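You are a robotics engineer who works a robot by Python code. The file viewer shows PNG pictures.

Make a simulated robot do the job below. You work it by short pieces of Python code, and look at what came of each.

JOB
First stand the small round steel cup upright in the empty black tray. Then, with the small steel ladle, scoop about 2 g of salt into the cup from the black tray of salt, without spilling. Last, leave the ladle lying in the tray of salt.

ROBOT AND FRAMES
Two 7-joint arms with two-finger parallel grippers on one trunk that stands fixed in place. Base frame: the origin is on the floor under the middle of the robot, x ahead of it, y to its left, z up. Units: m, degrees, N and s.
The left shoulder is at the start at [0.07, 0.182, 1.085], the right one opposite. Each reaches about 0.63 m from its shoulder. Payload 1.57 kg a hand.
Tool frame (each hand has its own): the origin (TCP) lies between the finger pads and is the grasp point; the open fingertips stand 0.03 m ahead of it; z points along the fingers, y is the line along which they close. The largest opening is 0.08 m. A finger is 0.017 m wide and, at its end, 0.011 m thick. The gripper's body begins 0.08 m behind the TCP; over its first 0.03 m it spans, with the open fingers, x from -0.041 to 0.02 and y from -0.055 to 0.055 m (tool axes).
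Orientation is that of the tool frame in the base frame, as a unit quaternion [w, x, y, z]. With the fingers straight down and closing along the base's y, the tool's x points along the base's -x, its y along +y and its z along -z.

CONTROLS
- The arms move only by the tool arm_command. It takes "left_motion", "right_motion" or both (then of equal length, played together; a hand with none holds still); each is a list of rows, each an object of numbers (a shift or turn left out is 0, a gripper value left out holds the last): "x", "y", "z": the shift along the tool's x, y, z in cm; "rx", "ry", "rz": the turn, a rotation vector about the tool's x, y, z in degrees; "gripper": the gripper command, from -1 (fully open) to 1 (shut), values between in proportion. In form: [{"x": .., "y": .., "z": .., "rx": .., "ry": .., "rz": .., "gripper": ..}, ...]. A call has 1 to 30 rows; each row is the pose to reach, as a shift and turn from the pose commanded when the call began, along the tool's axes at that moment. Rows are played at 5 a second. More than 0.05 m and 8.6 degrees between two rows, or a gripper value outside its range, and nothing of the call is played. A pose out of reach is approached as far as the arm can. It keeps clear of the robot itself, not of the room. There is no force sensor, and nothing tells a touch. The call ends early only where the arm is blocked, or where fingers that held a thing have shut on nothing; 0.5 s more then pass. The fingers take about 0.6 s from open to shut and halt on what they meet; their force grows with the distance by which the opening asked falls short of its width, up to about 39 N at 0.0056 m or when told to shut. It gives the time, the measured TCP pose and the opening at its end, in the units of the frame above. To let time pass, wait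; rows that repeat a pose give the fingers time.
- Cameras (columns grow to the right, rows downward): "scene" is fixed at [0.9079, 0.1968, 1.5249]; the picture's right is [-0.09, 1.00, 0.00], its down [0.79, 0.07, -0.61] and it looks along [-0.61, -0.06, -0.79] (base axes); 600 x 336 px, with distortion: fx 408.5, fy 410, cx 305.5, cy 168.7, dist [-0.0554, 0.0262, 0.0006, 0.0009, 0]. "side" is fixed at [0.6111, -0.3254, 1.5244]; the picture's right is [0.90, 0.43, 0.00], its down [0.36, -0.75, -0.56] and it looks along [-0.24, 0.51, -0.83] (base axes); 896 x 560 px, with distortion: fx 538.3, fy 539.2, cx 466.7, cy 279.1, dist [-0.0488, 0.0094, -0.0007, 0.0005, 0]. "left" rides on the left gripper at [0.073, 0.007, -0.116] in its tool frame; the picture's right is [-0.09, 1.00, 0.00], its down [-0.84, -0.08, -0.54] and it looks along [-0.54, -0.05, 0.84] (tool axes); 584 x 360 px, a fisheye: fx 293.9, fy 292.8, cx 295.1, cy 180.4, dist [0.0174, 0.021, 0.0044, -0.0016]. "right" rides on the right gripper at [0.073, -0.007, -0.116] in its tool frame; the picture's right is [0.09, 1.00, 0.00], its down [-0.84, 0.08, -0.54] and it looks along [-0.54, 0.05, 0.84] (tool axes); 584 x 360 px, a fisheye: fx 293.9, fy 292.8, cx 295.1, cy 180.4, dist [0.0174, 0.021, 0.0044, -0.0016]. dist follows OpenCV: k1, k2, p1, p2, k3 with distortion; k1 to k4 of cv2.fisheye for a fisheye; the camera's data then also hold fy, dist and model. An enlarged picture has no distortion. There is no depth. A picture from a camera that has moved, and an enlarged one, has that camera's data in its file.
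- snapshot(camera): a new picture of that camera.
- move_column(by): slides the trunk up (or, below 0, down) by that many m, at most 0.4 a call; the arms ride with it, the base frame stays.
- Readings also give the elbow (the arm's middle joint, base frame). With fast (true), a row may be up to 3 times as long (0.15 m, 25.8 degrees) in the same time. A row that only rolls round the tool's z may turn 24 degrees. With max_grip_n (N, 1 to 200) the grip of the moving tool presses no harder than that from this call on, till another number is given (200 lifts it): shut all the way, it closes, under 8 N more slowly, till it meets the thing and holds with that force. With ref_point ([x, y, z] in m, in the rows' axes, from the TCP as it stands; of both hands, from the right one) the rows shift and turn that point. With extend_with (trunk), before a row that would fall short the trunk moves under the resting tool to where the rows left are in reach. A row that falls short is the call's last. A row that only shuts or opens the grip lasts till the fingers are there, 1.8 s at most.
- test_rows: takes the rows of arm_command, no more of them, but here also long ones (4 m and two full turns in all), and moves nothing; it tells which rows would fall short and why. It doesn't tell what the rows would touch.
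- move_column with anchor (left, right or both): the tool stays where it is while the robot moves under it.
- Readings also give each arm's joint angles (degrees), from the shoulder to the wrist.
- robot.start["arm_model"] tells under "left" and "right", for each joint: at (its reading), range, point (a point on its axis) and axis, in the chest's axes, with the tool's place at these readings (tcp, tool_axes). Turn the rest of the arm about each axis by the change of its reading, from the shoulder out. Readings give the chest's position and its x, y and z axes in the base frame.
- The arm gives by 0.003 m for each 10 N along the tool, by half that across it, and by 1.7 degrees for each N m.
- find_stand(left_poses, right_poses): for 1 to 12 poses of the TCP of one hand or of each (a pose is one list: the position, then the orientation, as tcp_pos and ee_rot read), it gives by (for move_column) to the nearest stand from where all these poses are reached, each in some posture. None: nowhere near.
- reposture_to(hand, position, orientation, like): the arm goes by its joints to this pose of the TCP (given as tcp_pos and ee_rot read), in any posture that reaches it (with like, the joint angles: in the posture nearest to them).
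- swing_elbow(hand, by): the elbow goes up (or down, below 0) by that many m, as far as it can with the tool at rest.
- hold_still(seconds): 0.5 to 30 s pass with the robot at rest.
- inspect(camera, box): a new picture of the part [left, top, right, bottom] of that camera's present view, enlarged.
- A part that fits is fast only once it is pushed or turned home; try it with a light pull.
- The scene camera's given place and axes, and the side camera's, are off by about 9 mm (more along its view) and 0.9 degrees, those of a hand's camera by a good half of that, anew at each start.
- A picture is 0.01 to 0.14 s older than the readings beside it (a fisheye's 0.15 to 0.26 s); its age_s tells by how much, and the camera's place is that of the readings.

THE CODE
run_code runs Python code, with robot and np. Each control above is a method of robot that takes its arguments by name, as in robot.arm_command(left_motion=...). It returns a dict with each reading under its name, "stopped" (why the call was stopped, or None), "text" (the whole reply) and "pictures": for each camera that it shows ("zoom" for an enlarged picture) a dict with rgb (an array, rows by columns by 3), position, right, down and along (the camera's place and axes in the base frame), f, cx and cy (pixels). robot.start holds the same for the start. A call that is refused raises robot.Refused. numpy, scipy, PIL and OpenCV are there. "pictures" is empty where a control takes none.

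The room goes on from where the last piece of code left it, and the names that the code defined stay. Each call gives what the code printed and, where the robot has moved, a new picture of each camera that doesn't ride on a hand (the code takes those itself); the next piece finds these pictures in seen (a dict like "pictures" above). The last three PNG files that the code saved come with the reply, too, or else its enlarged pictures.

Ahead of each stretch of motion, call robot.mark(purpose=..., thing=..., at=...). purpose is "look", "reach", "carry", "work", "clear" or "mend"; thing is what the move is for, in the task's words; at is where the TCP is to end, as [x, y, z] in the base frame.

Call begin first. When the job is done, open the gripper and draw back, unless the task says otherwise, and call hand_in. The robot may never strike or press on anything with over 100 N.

Request:
begin()

```text
The code runs in /workdir/runs/start0.
time_s: 0.0
left_tcp_pos: [0.2077, 0.4325, 0.9394]
left_ee_rot: [0.0, 0.0, 1.0, -0.002]
left_finger_gap: 0.0797
left_joint angles: [104.8, 9.6, 82.5, 105.4, 74.8, 90.8, 63.9]
left_elbow: [0.2764, 0.2387, 1.1397]
right_tcp_pos: [0.3752, -0.0589, 0.9989]
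right_ee_rot: [-0.001, 0.0, 1.0, 0.0]
right_finger_gap: 0.0798
right_joint angles: [106.8, 17.9, -81.4, 81.0, -75.9, 105.7, -113.8]
right_elbow: [0.2754, -0.226, 1.1509]
trunk travel left (down, up): [-0.722, 0.218]
chest position: [0.0042, 0.002, 1.0861]
chest axes: [[1.0, 0.0, -0.0026], [0.0, 1.0, -0.0013], [0.0026, 0.0013, 1.0]]
at 0 s; pictures: scene, side
```

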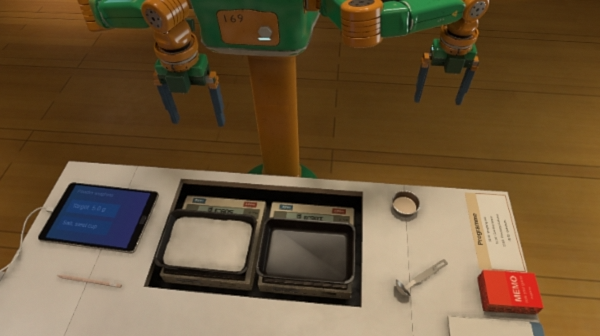

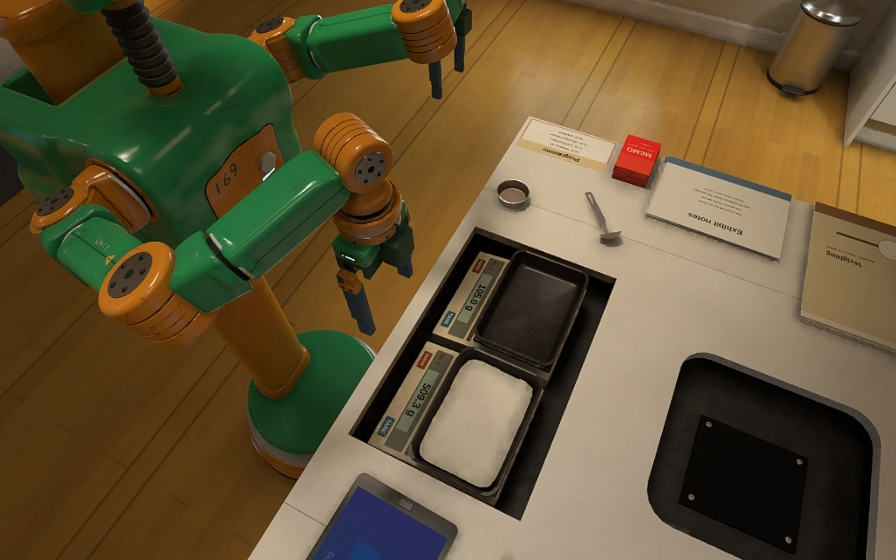

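```python
print(robot.start.keys())
print(robot.start['text'])
print(robot.start['arm_model'])
for c,p in robot.start['pictures'].items():
    print(c,{k:v for k,v in p.items() if k!='rgb'})
from PIL import Image
def save(p,name):
    Image.fromarray(np.asarray(p['rgb']).astype(np.uint8)).save(name)
Z={}
def insp(cam,box,name):
    r=robot.inspect(camera=cam,box=box)
    p=r['pictures']['zoom']; Z[name]=p; save(p,name+'.png'); 
    print(name,p['rgb'].shape,{k:v for k,v in p.items() if k!='rgb'})
    return p
insp('scene',[370,180,470,320],'s1')
insp('side',[480,160,640,260],'d1')
insp('scene',[20,170,180,270],'s2');
```

```text
dict_keys(['stopped', 'text', 'time_s', 'left_tcp_pos', 'left_ee_rot', 'left_finger_gap', 'left_joint angles', 'left_elbow', 'right_tcp_pos', 'right_ee_rot', 'right_finger_gap', 'right_joint angles', 'right_elbow', 'trunk travel left (down, up)', 'chest position', 'chest axes', 'pictures', 'arm_model'])
time_s: 0.0
left_tcp_pos: [0.2077, 0.4325, 0.9394]
left_ee_rot: [0.0, 0.0, 1.0, -0.002]
left_finger_gap: 0.0797
left_joint angles: [104.8, 9.6, 82.5, 105.4, 74.8, 90.8, 63.9]
left_elbow: [0.2764, 0.2387, 1.1397]
right_tcp_pos: [0.3752, -0.0589, 0.9989]
right_ee_rot: [-0.001, 0.0, 1.0, 0.0]
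right_finger_gap: 0.0798
right_joint angles: [106.8, 17.9, -81.4, 81.0, -75.9, 105.7, -113.8]
right_elbow: [0.2754, -0.226, 1.1509]
trunk travel left (down, up): [-0.722, 0.218]
chest position: [0.0042, 0.002, 1.0861]
chest axes: [[1.0, 0.0, -0.0026], [0.0, 1.0, -0.0013], [0.0026, 0.0013, 1.0]]
{'left': {'at': [104.76, 9.62, 82.51, 105.44, 74.76, 90.83, 63.88], 'range': [[-66.0, 170.0], [-23.0, 147.0], [-147.0, 147.0], [2.0, 144.0], [-164.0, 164.0], [-115.0, 115.0], [-172.0, 172.0]], 'point': [[0.0671, 0.1284, 0.0001], [0.0671, 0.1807, 0.0002], [0.1296, 0.1916, 0.0168], [0.2709, 0.239, 0.0576], [0.2619, 0.3063, 0.0644], [0.2015, 0.4294, 0.0663], [0.2018, 0.4295, 0.0113]], 'axis': [[0.0, -1.0, -0.0013], [-0.2574, -0.0012, 0.9663], [-0.9527, -0.1667, -0.2539], [-0.2341, -0.1297, 0.9635], [0.4402, -0.8978, -0.0138], [-0.8979, -0.4402, -0.0045], [-0.0044, -0.0014, 1.0]], 'slides': [False, False, False, False, False, False, False], 'tcp': [0.2025, 0.4297, -0.1437], 'tool_axes': [[-1.0, 0.0, -0.0044], [0.0, 1.0, 0.0014], [0.0044, 0.0014, -1.0]]}, 'right': {'at': [106.83, 17.92, -81.42, 80.98, -75.88, 105.67, -113.78], 'range': [[-66.0, 170.0], [-23.0, 147.0], [-147.0, 147.0], [2.0, 144.0], [-164.0, 164.0], [-115.0, 115.0], [-172.0, 172.0]], 'point': [[0.0671, -0.1312, -0.0002], [0.0671, -0.1834, -0.0002], [0.1268, -0.2036, 0.0179], [0.2714, -0.2296, 0.0656], [0.3157, -0.1829, 0.0885], [0.3687, -0.0622, 0.126], [0.3689, -0.0621, 0.071]], 'axis': [[0.0, -1.0, -0.0013], [0.2921, 0.0012, -0.9564], [0.91, -0.308, 0.2776], [-0.3327, -0.1432, 0.9321], [0.387, 0.8806, 0.2734], [-0.9152, 0.4031, -0.0031], [0.0042, 0.0018, -1.0]], 'slides': [False, False, False, False, False, False, False], 'tcp': [0.3696, -0.0618, -0.084], 'tool_axes': [[-1.0, -0.0002, -0.0042], [-0.0002, 1.0, 0.0018],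 [0.0042, 0.0018, -1.0]]}}
scene {'position': array([0.9079, 0.1968, 1.5249]), 'right': array([-0.0948,  0.9955,  0.    ]), 'down': array([ 0.7875,  0.075 , -0.6117]), 'along': array([-0.6089, -0.058 , -0.7911]), 'f': 408.5, 'cx': 305.5, 'cy': 168.7, 'fy': 410.0, 'dist': array([-0.0554,  0.0262,  0.0006,  0.0009,  0.    ]), 'model': 'radial', 'age_s': 0.095}
right {'position': array([ 0.3023, -0.0666,  1.1168]), 'right': array([-9.160e-02,  9.958e-01, -9.000e-04]), 'down': array([0.8379, 0.0775, 0.5403]), 'along': array([ 0.5381,  0.0488, -0.8415]), 'f': 293.9, 'cx': 295.1, 'cy': 180.4, 'fy': 292.8, 'dist': array([ 0.0174,  0.021 ,  0.0044, -0.0016]), 'model': 'fisheye', 'age_s': 0.252}
left {'position': array([0.1348, 0.4385, 1.0555]), 'right': array([ 0.0927,  0.9957, -0.0012]), 'down': array([ 0.8369, -0.0773,  0.542 ]), 'along': array([ 0.5396, -0.0513, -0.8404]), 'f': 293.9, 'cx': 295.1, 'cy': 180.4, 'fy': 292.8, 'dist': array([ 0.0174,  0.021 ,  0.0044, -0.0016]), 'model': 'fisheye', 'age_s': 0.23}
side {'position': array([ 0.6111, -0.3254,  1.5244]), 'right': array([0.9015, 0.4327, 0.    ]), 'down': array([ 0.3578, -0.7455, -0.5624]), 'along': array([-0.2433,  0.507 , -0.8269]), 'f': 538.3, 'cx': 466.7, 'cy': 279.1, 'fy': 539.2, 'dist': array([-0.0488,  0.0094, -0.0007,  0.0005,  0.    ]), 'model': 'radial', 'age_s': 0.106}
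s1 (332, 600, 3) {'position': array([0.9079, 0.1968, 1.5249]), 'right': array([-0.0948,  0.9955,  0.    ]), 'down': array([ 0.7875,  0.075 , -0.6117]), 'along': array([-0.6089, -0.058 , -0.7911]), 'f': 958.6, 'cx': 28.6, 'cy': -26.5, 'age_s': 0.095}
d1 (563, 896, 3) {'position': array([ 0.6111, -0.3254,  1.5244]), 'right': array([0.9015, 0.4327, 0.    ]), 'down': array([ 0.3578, -0.7455, -0.5624]), 'along': array([-0.2433,  0.507 , -0.8269]), 'f': 2994.9, 'cx': -74.2, 'cy': 667.3, 'age_s': 0.106}
s2 (332, 600, 3) {'position': array([0.9079, 0.1968, 1.5249]), 'right': array([-0.0948,  0.9955,  0.    ]), 'down': array([ 0.7875,  0.075 , -0.6117]), 'along': array([-0.6089, -0.058 , -0.7911]), 'f': 1327.6, 'cx': 981.0, 'cy': -3.9, 'age_s': 0.095}
at 0 s; pictures: s1.png, d1.png, s2.png
```

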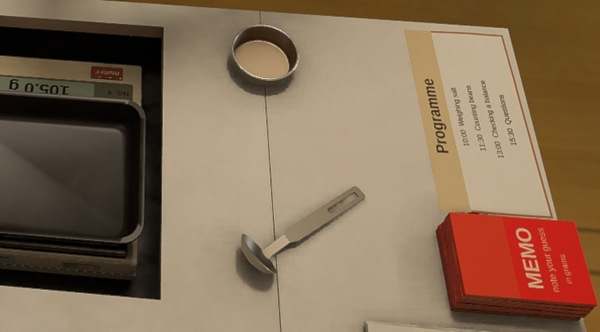

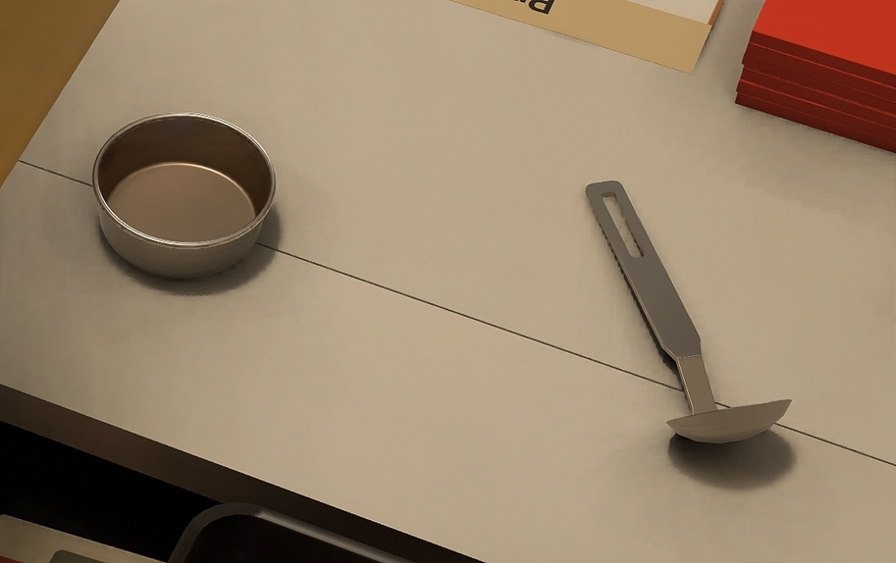

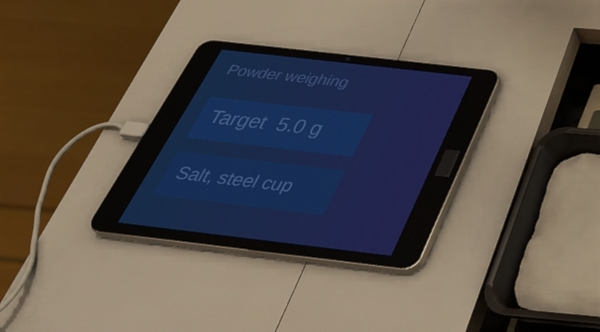

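```python
insp('scene',[385,250,455,310],'s3')
insp('side',[360,230,620,520],'d2')
insp('scene',[140,170,370,310],'s4');
```

```text
s3 (332, 600, 3) {'position': array([0.9079, 0.1968, 1.5249]), 'right': array([-0.0948,  0.9955,  0.    ]), 'down': array([ 0.7875,  0.075 , -0.6117]), 'along': array([-0.6089, -0.058 , -0.7911]), 'f': 2220.5, 'cx': -327.9, 'cy': -442.0, 'age_s': 0.095}
d2 (563, 896, 3) {'position': array([ 0.6111, -0.3254,  1.5244]), 'right': array([0.9015, 0.4327, 0.    ]), 'down': array([ 0.3578, -0.7455, -0.5624]), 'along': array([-0.2433,  0.507 , -0.8269]), 'f': 1034.4, 'cx': 402.5, 'cy': 94.4, 'age_s': 0.106}
s4 (332, 600, 3) {'position': array([0.9079, 0.1968, 1.5249]), 'right': array([-0.0948,  0.9955,  0.    ]), 'down': array([ 0.7875,  0.075 , -0.6117]), 'along': array([-0.6089, -0.058 , -0.7911]), 'f': 958.0, 'cx': 420.8, 'cy': -3.1, 'age_s': 0.095}
at 0 s; pictures: s3.png, d2.png, s4.png
```

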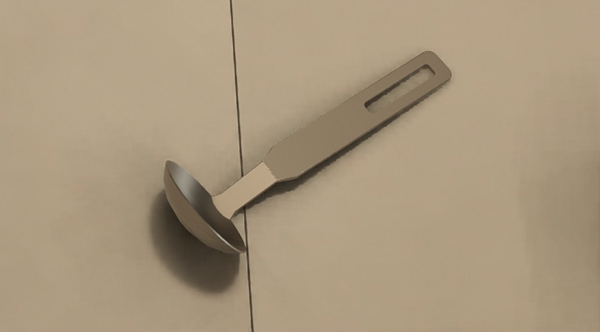

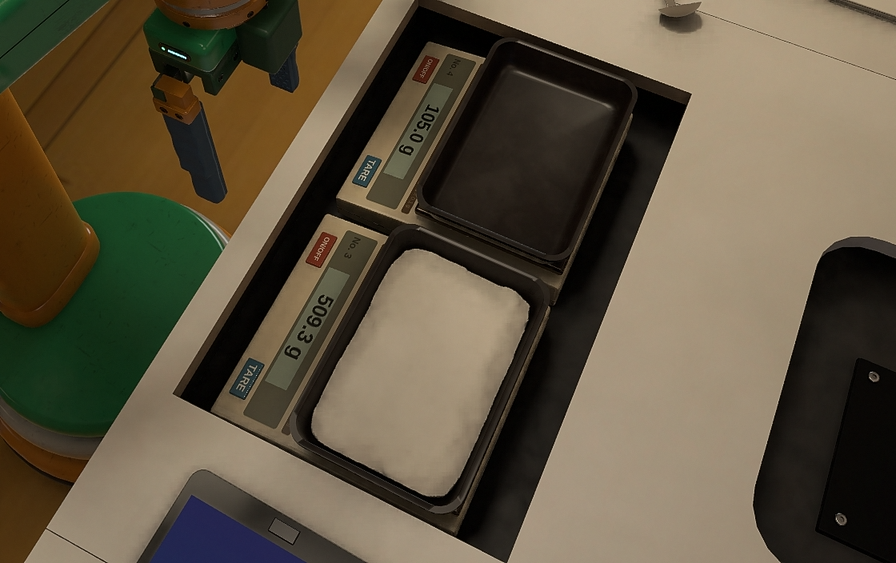

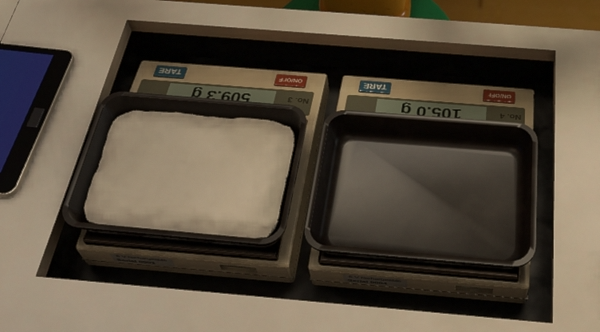

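```python
import cv2
def ray(p,u,v):
    m=p.get('model')
    fx=p['f']; fy=p.get('fy',fx)
    K=np.array([[fx,0,p['cx']],[0,fy,p['cy']],[0,0,1.]])
    pt=np.array([[[u,v]]],float)
    if m=='fisheye': x,y=cv2.fisheye.undistortPoints(pt,K,np.array(p['dist'],float)).ravel()
    elif m=='radial': x,y=cv2.undistortPoints(pt,K,np.array(p['dist'],float)).ravel()
    else: x,y=(u-p['cx'])/fx,(v-p['cy'])/fy
    d=x*np.array(p['right'])+y*np.array(p['down'])+np.array(p['along'])
    return np.array(p['position'],float),d/np.linalg.norm(d)
def tri(*obs):
    A=np.zeros((3,3));b=np.zeros(3);R=[]
    for p,u,v in obs:
        o,d=ray(p,u,v);M=np.eye(3)-np.outer(d,d);A+=M;b+=M@o;R.append((o,M))
    X=np.linalg.solve(A,b)
    return X,[round(float(np.linalg.norm(M@(X-o)))*1000,1) for o,M in R]
def onz(p,u,v,z):
    o,d=ray(p,u,v);return o+d*(z-o[2])/d[2]
def proj(p,X):
    X=np.atleast_2d(X)-np.array(p['position'])
    c=np.stack([X@p['right'],X@p['down'],X@p['along']],1)
    m=p.get('model');fx=p['f']; fy=p.get('fy',fx)
    K=np.array([[fx,0,p['cx']],[0,fy,p['cy']],[0,0,1.]])
    if m=='fisheye': return cv2.fisheye.projectPoints(c[None],np.zeros(3),np.zeros(3),K,np.array(p['dist'],float))[0].reshape(-1,2)
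    d=np.array(p['dist'],float) if m=='radial' else np.zeros(5)
    return cv2.projectPoints(c,np.zeros(3),np.zeros(3),K,d)[0].reshape(-1,2)
np.set_printoptions(precision=4,suppress=True)
print('recess corners')
print(tri((Z['s4'],127,20),(Z['d2'],173,395)))
print(tri((Z['s4'],36,276),(Z['d2'],507,562)))
print(tri((Z['s4'],552,323),(Z['d2'],691,94)))
print('ladle end',tri((Z['s3'],441,62),(Z['d1'],603,182)))
print('ladle neck',tri((Z['s3'],270,171),(Z['d1'],689,356)))
print('cup',tri((Z['s1'],265,53),(Z['d1'],184,179)))
for c in ['left','right']:
    p=robot.snapshot(camera=c)['pictures'][c]; Z[c+'0']=p; save(p,c+'0.png')
```

```text
recess corners
(array([ 0.3359, -0.1677,  0.7096]), [4.3, 4.3])
(array([ 0.6203, -0.1666,  0.7147]), [2.4, 2.4])
(array([0.6212, 0.2816, 0.7227]), [2.8, 2.8])
ladle end (array([0.5076, 0.4592, 0.7264]), [2.7, 2.7])
ladle neck (array([0.5609, 0.3888, 0.732 ]), [2.6, 2.6])
cup (array([0.3766, 0.3789, 0.7427]), [4.0, 4.0])
at 0 s; pictures: left0.png, right0.png
```

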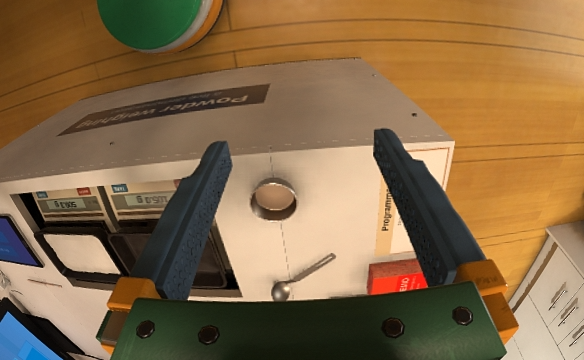

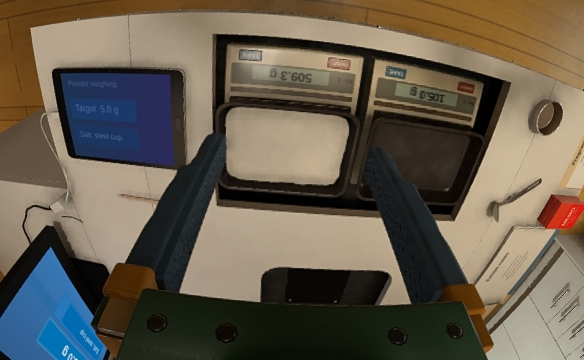

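```python
insp('left',[220,165,360,305],'l1')
insp('right',[200,20,520,230],'r1')
insp('right',[460,80,584,240],'r2');
```

```text
l1 (584, 584, 3) {'position': array([0.1348, 0.4385, 1.0555]), 'right': array([ 0.0927,  0.9957, -0.0012]), 'down': array([ 0.8369, -0.0773,  0.542 ]), 'along': array([ 0.5396, -0.0513, -0.8404]), 'f': 1133.7, 'cx': 313.8, 'cy': 60.8, 'age_s': 0.23}
r1 (584, 584, 3) {'position': array([ 0.3023, -0.0666,  1.1168]), 'right': array([-0.0916,  0.9958, -0.0009]), 'down': array([0.8379, 0.0775, 0.5403]), 'along': array([ 0.5381,  0.0488, -0.8415]), 'f': 410.6, 'cx': 151.8, 'cy': 403.4, 'age_s': 0.252}
r2 (584, 584, 3) {'position': array([ 0.3023, -0.0666,  1.1168]), 'right': array([-0.0916,  0.9958, -0.0009]), 'down': array([0.8379, 0.0775, 0.5403]), 'along': array([ 0.5381,  0.0488, -0.8415]), 'f': 690.2, 'cx': -430.7, 'cy': 367.2, 'age_s': 0.252}
at 0 s; pictures: l1.png, r1.png, r2.png
```

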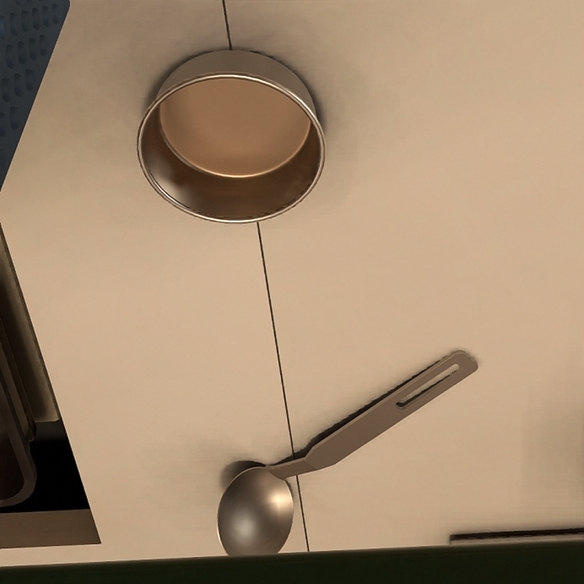

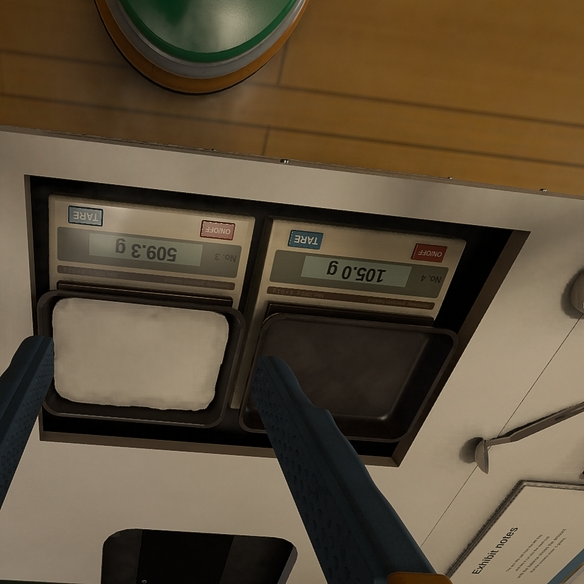

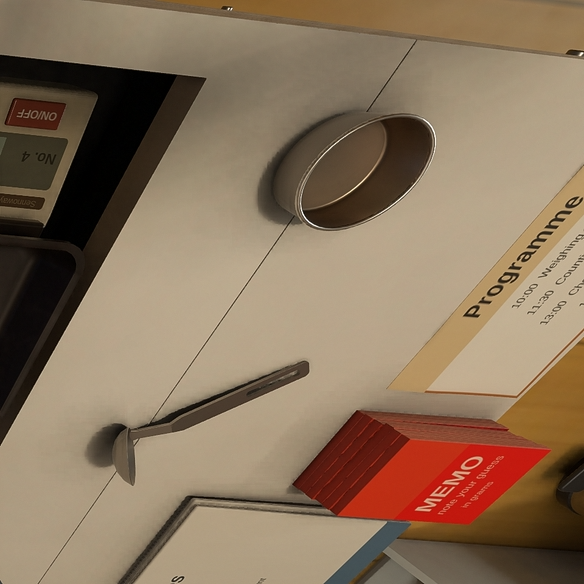

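```python
base={c:robot.start['pictures'][c] for c in ['scene','side','left','right']}
def zoom_at(cam,X,half,name,pic=None,quiet=True):
    p=pic or robot.snapshot(camera=cam)['pictures'][cam]
    u,v=proj(p,X)[0];H,W=p['rgb'].shape[:2]
    hv=half if cam in('left','right') else half*H/W
    box=[int(max(0,u-half)),int(max(0,v-hv)),int(min(W,u+half)),int(min(H,v+hv))]
    r=robot.inspect(camera=cam,box=box)['pictures']['zoom'];r['cam']=cam;Z[name]=r
    return r
def grid(img,step=50):
    im=np.ascontiguousarray(img).astype(np.uint8).copy()
    for x in range(0,im.shape[1],step):
        cv2.line(im,(x,0),(x,6),(255,255,0),1);cv2.putText(im,str(x),(x+2,16),0,0.35,(255,255,0),1)
    for y in range(0,im.shape[0],step):
        cv2.line(im,(0,y),(6,y),(255,255,0),1);cv2.putText(im,str(y),(8,y+4),0,0.35,(255,255,0),1)
    return im
L=np.array([0.55,0.405,0.735])
for cam,h,n in [('side',48,'Ld'),('left',48,'Ll'),('right',48,'Lr')]:
    save(zoom_at(cam,L,h,n,base[cam]),n+'.png');print(Z[n]['f'],Z[n]['rgb'].shape)
```

```text
4972.5 (563, 896, 3)
1554.3 (584, 584, 3)
959.7 (584, 584, 3)
at 0 s; pictures: Ld.png, Ll.png, Lr.png
```

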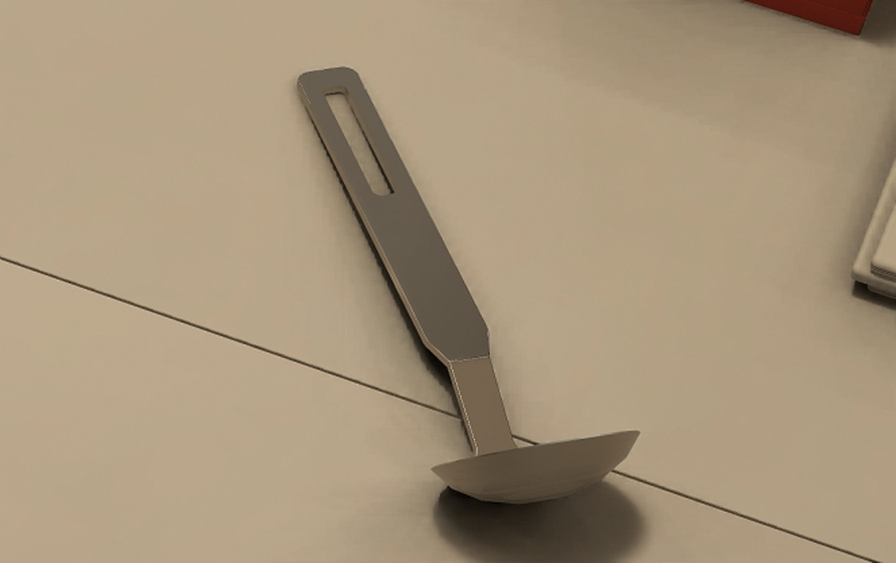

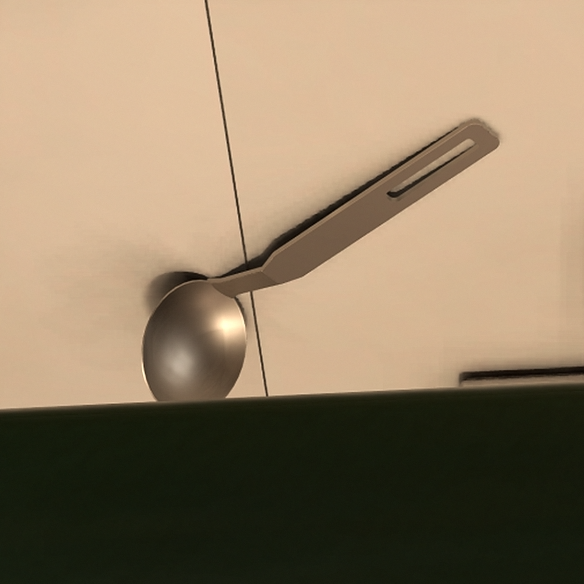

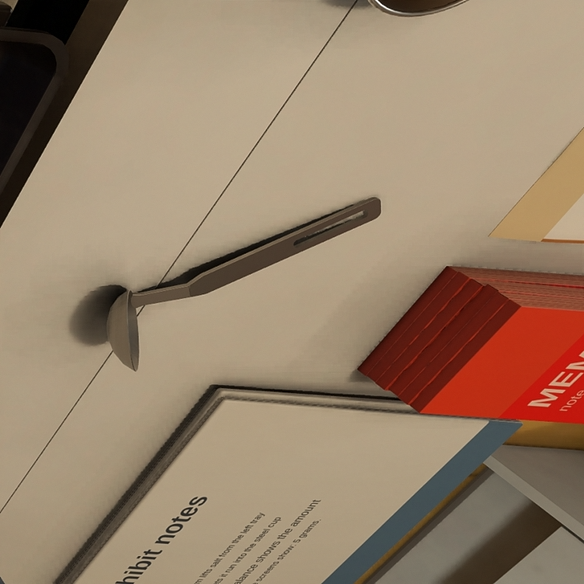

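```python
from scipy.optimize import least_squares
from scipy.spatial.transform import Rotation as Rot
for n in Z: 
    if 'cam' not in Z[n]: Z[n]['cam']={'s':'scene','d':'side','l':'left','r':'right'}[n[0]]
OBS={
'A':[('s4',127,20),('d2',173,395),('r1',24,175)],
'B':[('s4',36,276),('d2',507,562),('r1',39,440)],
'C':[('s4',552,323),('s1',160,299),('d2',691,94),('r1',399,467),('l1',101,544)],
'D':[('s4',555,51),('s1',163,26),('r1',531,231),('r2',207,77)],
'F':[('s1',260,10),('d1',18,161),('r2',416,40)],
'prog':[('d1',692,72),('r2',386,390),('Lr',488,238)],
'slotA':[('s3',431,69),('Ld',335,89),('Ll',472,143),('Lr',366,213)],
'slotB':[('s3',367,109),('Ld',384,195),('Ll',390,197),('Lr',294,242)],
'neckN':[('s3',263,162),('Ld',450,361),('Ll',263,269),('Lr',188,286)],
'neckF':[('s3',277,180),('Ld',489,356),('Ll',272,284),('Lr',189,297)],
'memo':[('s1',448,212),('r2',410,439),('Lr',520,306),('d1',752,31)],
}
TABLE=['A','B','C','D','F','prog']
CAMS=['scene','side','left','right']
CORR={c:np.zeros(6) for c in CAMS}
def fix(p,corr=None):
    c=(corr or CORR)[p['cam']]
    R=np.stack([p['right'],p['down'],p['along']],1)
    U,_,Vt=np.linalg.svd(R);R=U@Vt
    q=dict(p);q['position']=np.array(p['position'])+R@c[:3]
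    R2=R@Rot.from_rotvec(c[3:]).as_matrix()
    q['right'],q['down'],q['along']=R2.T
    return q
def BA():
    global CORR,PT,ZT
    names=list(OBS)
    X0=[tri(*[(Z[n],u,v) for n,u,v in OBS[k]])[0] for k in names]
    def res(x):
        corr={c:x[6*i:6*i+6] for i,c in enumerate(CAMS)};zt=x[24];X=x[25:].reshape(-1,3);r=[]
        for c in CAMS:
            s=1 if c in('scene','side') else 0.55
            r+=list(corr[c][:3]/(np.array([.0045,.0045,.007])*s))+list(corr[c][3:]/(np.radians(.52)*s))
        F={}
        for k,Xk in zip(names,X):
            for n,u,v in OBS[k]:
                if n not in F:F[n]=fix(Z[n],corr)
                sg=max(1.0,Z[n]['f']/2000)
                r+=list((proj(F[n],Xk)[0]-[u,v])/sg)
            if k in TABLE:r.append((Xk[2]-zt)/.0004)
        return np.array(r)
    s=least_squares(res,np.r_[np.zeros(24),.72,np.ravel(X0)],loss='soft_l1',f_scale=2,x_scale=.01)
    x=s.x;CORR={c:x[6*i:6*i+6] for i,c in enumerate(CAMS)};ZT=x[24];PT=dict(zip(names,x[25:].reshape(-1,3)))
    cov=np.linalg.inv(s.jac.T@s.jac)
    print('cost',s.cost,'zt',ZT,'+-',cov[24,24]**.5)
    for c in CAMS:print(c,CORR[c][:3]*1000,np.degrees(CORR[c][3:]))
    for k in names:print(k,PT[k],[tuple(np.round(proj(fix(Z[n]),PT[k])[0]-[u,v],1).tolist()) for n,u,v in OBS[k]])
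BA()
p=robot.inspect(camera='side',box=[640,150,800,260])['pictures']['zoom'];Image.fromarray(p['rgb']).rotate(200).save('notes.png')
```

```text
cost 20.86798337521165 zt 0.7202712842553151 +- 0.0036035269595388634
scene [ 3.7337 -0.4644 -9.4167] [0.3604 0.0352 0.6411]
side [ 1.4927  2.4937 -0.3535] [ 0.1024 -0.0702  0.3591]
left [-2.1917  0.3865 -0.4719] [-0.0853 -0.297  -0.0097]
right [ 1.4563 -1.3219  0.4895] [0.1215 0.4363 0.0741]
A [ 0.335  -0.1675  0.7202] [(-1.0, -0.4), (0.7, -0.3), (0.1, -0.4)]
B [ 0.6173 -0.1689  0.7203] [(0.4, -0.0), (-0.3, 0.7), (0.7, 0.1)]
C [0.6205 0.2832 0.7203] [(0.7, -0.6), (0.6, 0.2), (0.7, -0.2), (-0.9, 0.3), (-0.7, -0.4)]
D [0.3369 0.2857 0.7202] [(0.4, -1.4), (0.3, 0.2), (-0.0, -0.1), (-0.3, 0.2)]
F [0.3092 0.385  0.7202] [(-1.0, 0.8), (0.1, -0.8), (0.1, -0.1)]
prog [0.5195 0.5331 0.7203] [(0.4, 0.9), (0.4, -0.1), (0.0, -0.1)]
slotA [0.5102 0.46   0.7214] [(-0.0, 0.7), (-0.5, -0.9), (-0.2, 0.2), (0.2, -0.5)]
slotB [0.5298 0.433  0.7235] [(1.0, -0.1), (0.5, -1.4), (-1.0, -1.0), (-0.1, 1.4)]
neckN [0.5569 0.3901 0.7275] [(0.3, 0.5), (-0.2, 0.6), (-0.3, 0.5), (0.4, -1.0)]
neckF [0.5637 0.3937 0.7284] [(-2.3, -0.5), (-1.6, 1.7), (3.5, 0.6), (-0.2, 0.1)]
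memo [0.5366 0.5261 0.7547] [(0.3, -0.1), (-0.5, -0.0), (0.1, 0.1), (-0.3, -0.2)]
at 0 s; pictures: notes.png
```

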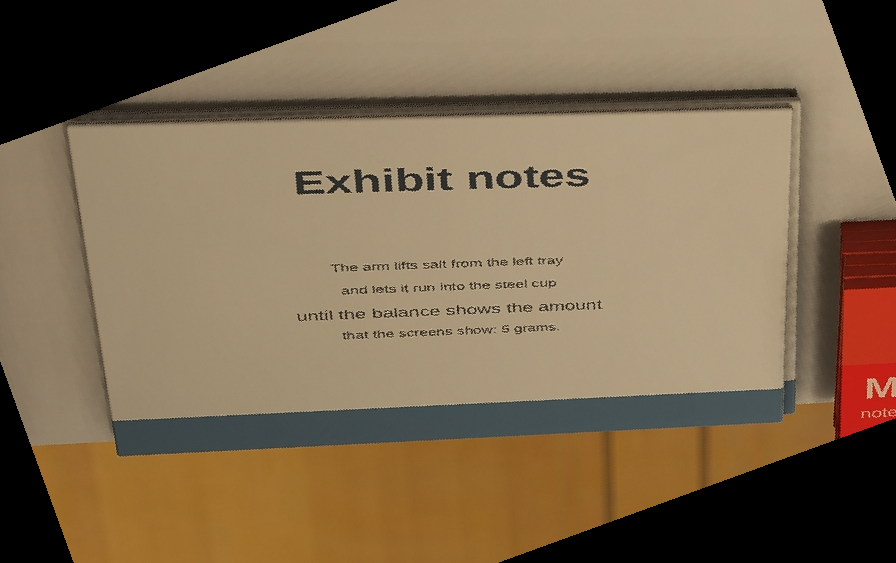

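```python
def circ(c,n,r,N=180):
    n=n/np.linalg.norm(n);a=np.cross(n,[0,1,0.]);a/=np.linalg.norm(a);b=np.cross(n,a)
    t=np.linspace(0,2*np.pi,N)[:,None];return c+r*(np.cos(t)*a+np.sin(t)*b)
def dpoly(P,q):
    a=P[:-1];d=P[1:]-a;t=np.clip(((q-a)*d).sum(1)/((d*d).sum(1)+1e-12),0,1)
    return np.linalg.norm(a+t[:,None]*d-q,axis=1).min()
def fitcirc(obs,c0,n0,r0,fixn=False):
    F={n:fix(Z[n]) for n in obs}
    def res(x):
        n=np.array(n0,float) if fixn else x[4:7]
        C=circ(x[:3],n,x[3]);r=[]
        for k,pts in obs.items():
            P=proj(F[k],C);r+=[dpoly(P,np.array(q,float))/max(1,F[k]['f']/2000) for q in pts]
        if not fixn:r.append((np.linalg.norm(n)-1)*10)
        return r
    s=least_squares(res,np.r_[c0,r0] if fixn else np.r_[c0,r0,n0],x_scale=.01)
    print(s.x,np.round(s.fun,1));return s.x
cupobs={'d1':[(93,178),(276,181),(185,113),(184,247)],'l1':[(137,148),(326,150),(231,73),(233,223)],'r2':[(436,140),(297,203),(399,113),(327,231)],'s1':[(232,50),(299,57),(263,25),(268,81)]}
cup=fitcirc(cupobs,[.376,.38,.745],[0,0,1],.03,True)
bowlobs={'s3':[(168,160),(244,252),(200,218),(206,190)],'Ld':[(431,468),(640,431),(535,444)],'Ll':[(142,358),(246,325),(196,280),(230,390),(160,305)],'Lr':[(130,291),(136,371),(128,330),(139,335)]}
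bowl=fitcirc(bowlobs,[.578,.368,.745],[-.5,.7,.5],.02)
print('tau',np.degrees(np.arccos(bowl[6])))
print('neck bottom',tri((fix(Z['s3']),221,207),(fix(Z['Ll']),221,288),(fix(Z['Lr']),134,300)))
print('end',tri((fix(Z['s3']),442,63),(fix(Z['Ll']),490,131),(fix(Z['Lr']),381,205),(fix(Z['Ld']),325,68)))
for u,v in [(424,338),(489,331),(298,80),(358,73)]: print(onz(fix(Z['Ld']),u,v,.727 if v>200 else .722))
save(zoom_at('scene',[.3752,-.0589,1.02],70,'fs',base['scene']),'fs.png')
save(zoom_at('side',[.3752,-.0589,1.02],100,'fd',base['side']),'fd.png')
save(zoom_at('side',[.2077,.4325,.95],80,'fd2',base['side']),'fd2.png')
```

```text
[0.3736 0.3833 0.7406 0.0328] [2.  0.9 0.1 0.7 2.3 1.  2.5 1.7 0.7 1.4 2.4 1.7 0.5 0.1 0.8 1.1]
[ 0.5802  0.3657  0.7382  0.0208 -0.4888  0.6614  0.5689] [0.6 0.7 1.4 1.5 0.6 0.1 0.8 0.3 0.7 0.5 0.2 1.2 0.5 0.2 0.5 0.4 0. ]
tau 55.32571796915777
neck bottom (array([0.5731, 0.3744, 0.7212]), [0.1, 0.1, 0.1])
end (array([0.5062, 0.4655, 0.7204]), [0.6, 0.3, 0.3, 0.2])
[0.55   0.3945 0.727 ]
[0.5617 0.4021 0.727 ]
[0.5023 0.4583 0.722 ]
[0.5136 0.4658 0.722 ]
at 0 s; pictures: fs.png, fd.png, fd2.png
```

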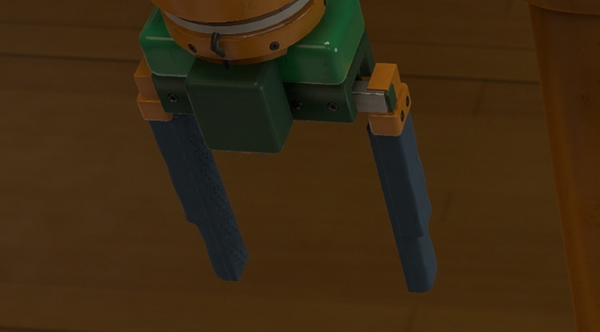

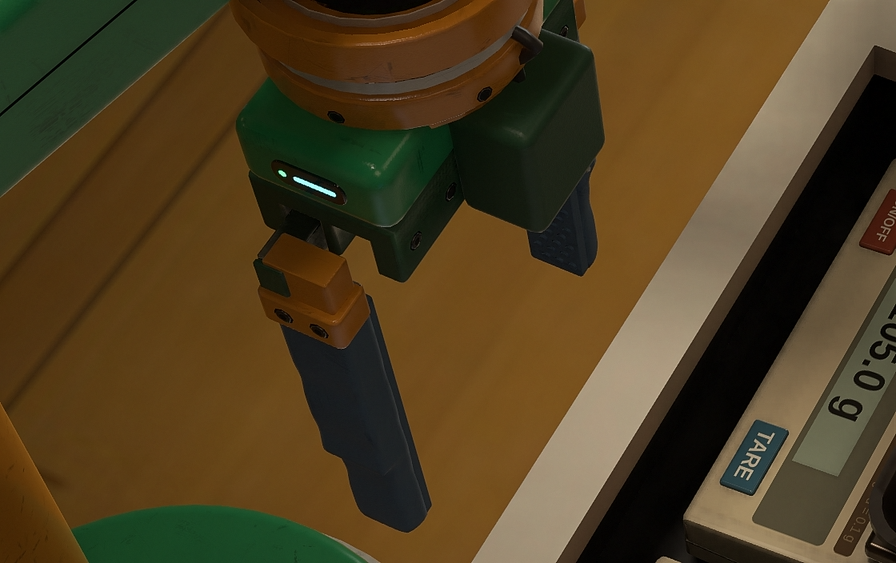

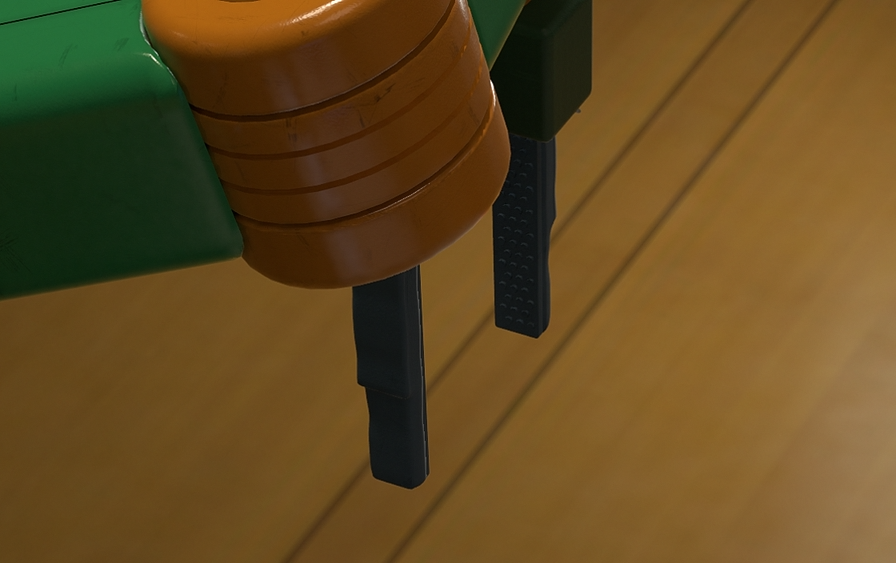

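```python
save(zoom_at('side',[.5,.17,.70],110,'Ed',base['side']),'Ed.png')
save(zoom_at('scene',[.5,.17,.70],68,'Es',base['scene']),'Es.png')
save(zoom_at('right',[.5,.17,.70],70,'Er',base['right']),'Er.png')
```

```text
at 0 s; pictures: Ed.png, Es.png, Er.png
```

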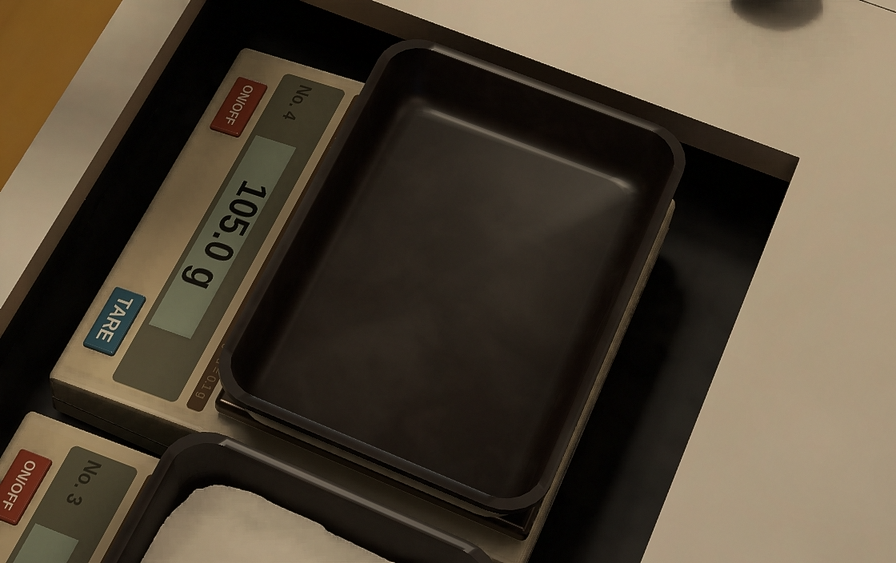

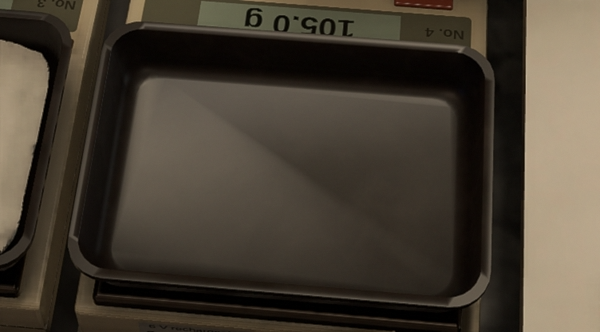

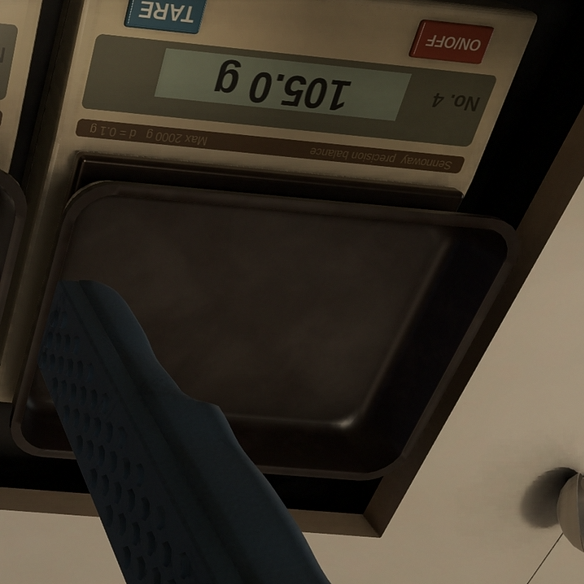

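```python
save(zoom_at('side',[.5,-.05,.70],130,'Sd',base['side']),'Sd.png')
save(zoom_at('scene',[.5,-.05,.70],68,'Ss',base['scene']),'Ss.png')
save(zoom_at('right',[.5,-.05,.70],76,'Sr',base['right']),'Sr.png')
```

```text
at 0 s; pictures: Sd.png, Ss.png, Sr.png
```

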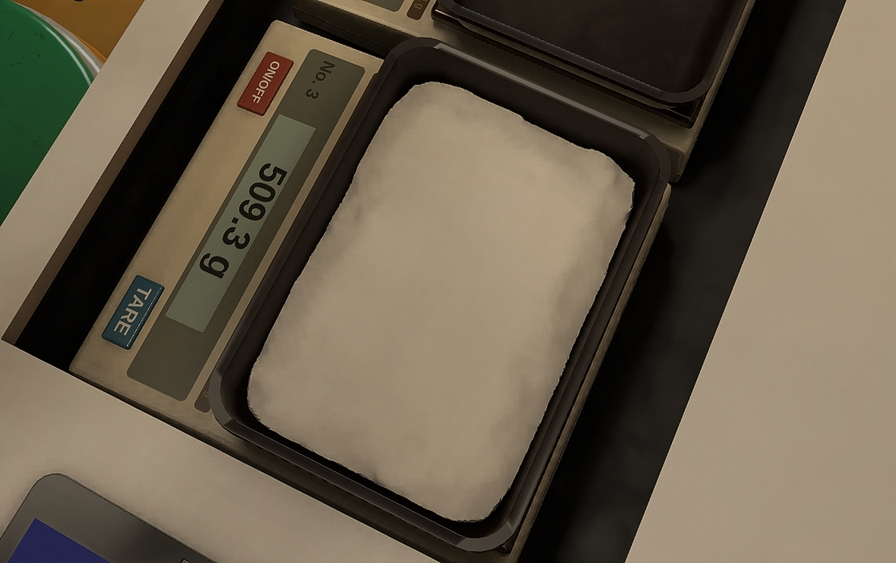

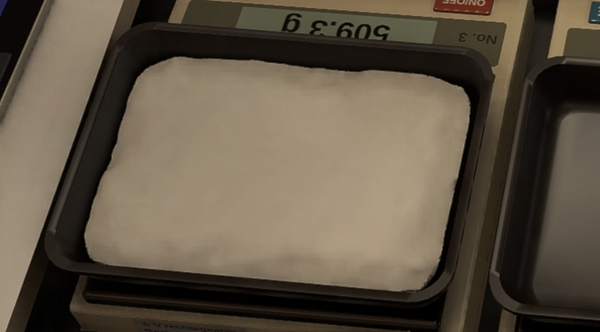

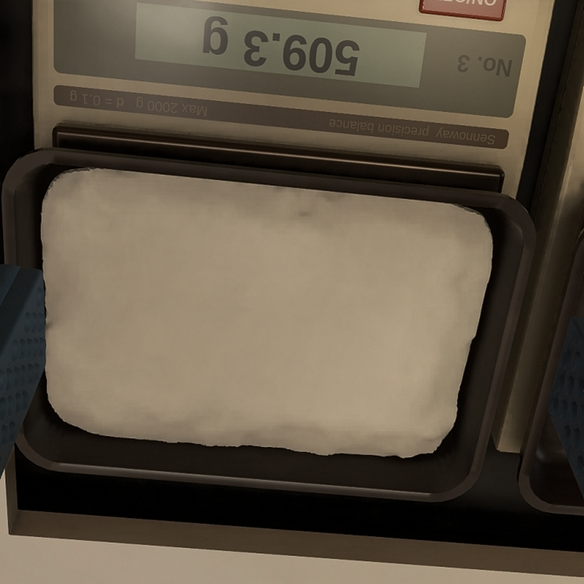

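```python
def rrect(cx,cy,z,a,b,yaw,r=.02):
    P=[]
    for sx,sy,t0 in[(1,1,0),(-1,1,90),(-1,-1,180),(1,-1,270)]:
        for t in np.radians(np.linspace(t0,t0+90,10)):P.append([sx*(a-r)+r*np.cos(t),sy*(b-r)+r*np.sin(t),0])
    P.append(P[0]);return Rot.from_euler('z',yaw).apply(P)+[cx,cy,z]
def fitrr(obs,x0):
    F={n:fix(Z[n]) for n in obs}
    s=least_squares(lambda x:[dpoly(proj(F[k],rrect(*x)),np.array(q,float)) for k in obs for q in obs[k]],x0,x_scale=.01)
    print(s.x,np.round(s.fun,1));return s.x
ET=fitrr({'Ed':[(440,44),(660,123),(678,183),(553,485),(480,508),(242,405),(225,350),(373,66)],'Es':[(150,22),(460,45),(494,90),(491,265),(440,307),(105,280),(70,235),(105,50)],'Er':[(110,181),(485,216),(515,255),(408,455),(365,479),(45,455),(11,420),(63,215)]},[.5,.17,.725,.07,.1,0])
ST=fitrr({'Sd':[(440,42),(650,135),(666,188),(520,525),(460,548),(226,428),(214,375),(382,62)],'Ss':[(155,23),(465,48),(491,90),(452,270),(400,304),(75,271),(46,230),(112,42)],'Sr':[(55,149),(500,193),(536,240),(483,462),(425,501),(55,470),(2,200)]},[.5,-.05,.725,.07,.1,0])
F=lambda n:fix(Z[n])
print('floor corner far left',tri((F('Ed'),627,190),(F('Er'),345,421)))
print('floor corner near left',tri((F('Ed'),415,112),(F('Es'),452,102),(F('Er'),441,230)))
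print('platter corner',tri((F('Ed'),217,402),(F('Er'),81,158)),tri((F('Ed'),527,535),(F('Es'),95,298)))
print('salt notch',tri((F('Sd'),524,120),(F('Ss'),455,180),(F('Sr'),473,338)))
print('salt corner',tri((F('Sd'),415,85),(F('Ss'),444,80),(F('Sr'),461,207)))
print('salt corner',tri((F('Sd'),634,182),(F('Sr'),412,457)))
print('salt notch R',tri((F('Sd'),374,482),(F('Ss'),106,170),(F('Sr'),46,326)))
# cup base
cb=fitcirc({'d1':[(186,277),(130,264),(240,260)],'l1':[(234,49),(170,74),(300,80)],'r2':[(272,185),(300,137),(345,113)],'s1':[(265,89)]},[.374,.383,.721],[0,0,1],.03,True)
```

```text
[ 0.504   0.1648  0.7275  0.0726  0.1036 -0.0009] [1.4 2.9 0.9 0.6 2.8 0.  1.6 1.4 0.6 0.  1.1 1.8 0.1 0.1 0.1 2.8 0.7 0.6
 0.9 0.1 0.4 0.4 0.6 0.1]
[ 0.5016 -0.0589  0.7287  0.0726  0.103  -0.0112] [0.3 1.4 0.4 0.  0.6 0.7 1.1 1.7 1.5 1.4 0.8 2.5 2.3 1.3 0.7 2.4 0.4 1.5
 1.4 1.4 0.  0.  0.6]
floor corner far left (array([0.5558, 0.2442, 0.7057]), [0.3, 0.3])
floor corner near left (array([0.4507, 0.2487, 0.6998]), [1.6, 0.9, 1.8])
platter corner (array([0.4323, 0.0735, 0.696 ]), [0.0, 0.0]) (array([0.573 , 0.0731, 0.6946]), [0.4, 0.4])
salt notch (array([0.5   , 0.0321, 0.7116]), [0.3, 0.4, 0.5])
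salt corner (array([0.4441, 0.0187, 0.717 ]), [5.3, 2.1, 4.2])
salt corner (array([0.5591, 0.0174, 0.7204]), [3.5, 3.5])
salt notch R (array([ 0.5096, -0.1498,  0.7129]), [0.8, 0.3, 0.6])
[0.3732 0.3831 0.7222 0.0303] [0.8 1.  0.1 2.4 0.8 1.3 0.4 0.1 2.6 1.6]
at 0 s; pictures: none, as the robot has not moved
```

```python
from scipy.interpolate import PchipInterpolator, CubicSpline
from scipy.spatial.transform import Slerp, RotationSpline
UP=np.array([0,0,1.])
def hv(psi):return np.array([np.cos(np.radians(psi)),np.sin(np.radians(psi)),0])
def ori(psi,E):
    h=hv(psi);E=np.radians(E);z=-(np.cos(E)*h+np.sin(E)*UP);x=np.sin(E)*h-np.cos(E)*UP
    return Rot.from_matrix(np.stack([x,np.cross(z,x),z],1))
def q2R(q):return Rot.from_quat([q[1],q[2],q[3],q[0]])
def R2q(R):x,y,z,w=R.as_quat();return [w,x,y,z]
def pose(P,psi,E,off=(0,0,0)):
    R=ori(psi,E);return (np.array(P,float)-R.apply(off),R)
def meas(r,h):return (np.array(r[h+'_tcp_pos'],float),q2R(r[h+'_ee_rot']))
CMD={h:meas(robot.start,h) for h in['left','right']}
def rows(h,poses,grip=None):
    p0,R0=CMD[h];out=[]
    for i,(p,R) in enumerate(poses):
        d=R0.inv().apply(p-p0)*100;w=(R0.inv()*R).as_rotvec(degrees=True)
        r=dict(zip(['x','y','z','rx','ry','rz'],map(float,np.r_[d,w])))
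        if grip is not None:r['gripper']=float(grip[i] if np.ndim(grip) else grip)
        out.append(r)
    return out
def gap2g(g):return 1-2*np.asarray(g)/.08
TIP=(0,0,.03)
e=62
# bowl centre in the tool frame for a grip 60 mm from the bowl
pg,Rg=pose(np.array([0,0,.005])+.06*hv(180),180,e,TIP);BOFF=Rg.inv().apply(np.array([0,0,.019])-pg);print(BOFF)
plan=[pose([.3734,.3832,.80],185,72,(0,0,.016)),pose([.3734,.3832,.742],185,72,(0,0,.016)),pose([.5,.155,.78],180,72,(0,0,.016)),pose([.5,.155,.72],180,72,(0,0,.016)),
 pose([.5,.3,.79],185,62,TIP),pose([.525,.425,.725],190,60,TIP),pose([.523,.373,.725],180,e,TIP),pose([.5,.3,.82],180,e,TIP)]
for sgn in(1,-1):
    pl=plan+[pose([.47,.2,.80],180+sgn*60,e+25,BOFF),pose([.47,.1,.78],180+sgn*120,e+55,BOFF),pose([.51,-.03,.75],-26,e+90,BOFF),pose([.51,-.03,.715],-26,e+90,BOFF),pose([.48,-.015,.72],-26,e+55,BOFF),pose([.5,.155,.76],-5,e+55,BOFF),pose([.51,.155,.745],-5,e+115,BOFF)]
    print(robot.find_stand(left_poses=[list(map(float,np.r_[p,R2q(R)])) for p,R in pl[3:]])['text'])
    print(robot.test_rows(left_motion=rows('left',[(p+.12*UP,R) for p,R in pl]))['text'])
```

```text
[-0.0595  0.      0.0458]
by: None
left hand would fall short: row 3, 4, 5, 9, 10, 11, 12, 13, 14, 15 (row 3: the arm would meet the robot's body; short by 0.074 m and 2.0 degrees; another posture of the arm reaches the last pose; with extend_with the robot looks for a place from which the rows are in reach)
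by: None
left hand would fall short: row 3, 4, 5, 10, 11, 12, 13, 14, 15 (row 3: the arm would meet the robot's body; short by 0.074 m and 2.0 degrees; another posture of the arm reaches the last pose; with extend_with the robot looks for a place from which the rows are in reach)
at 0 s; pictures: scene, side
```

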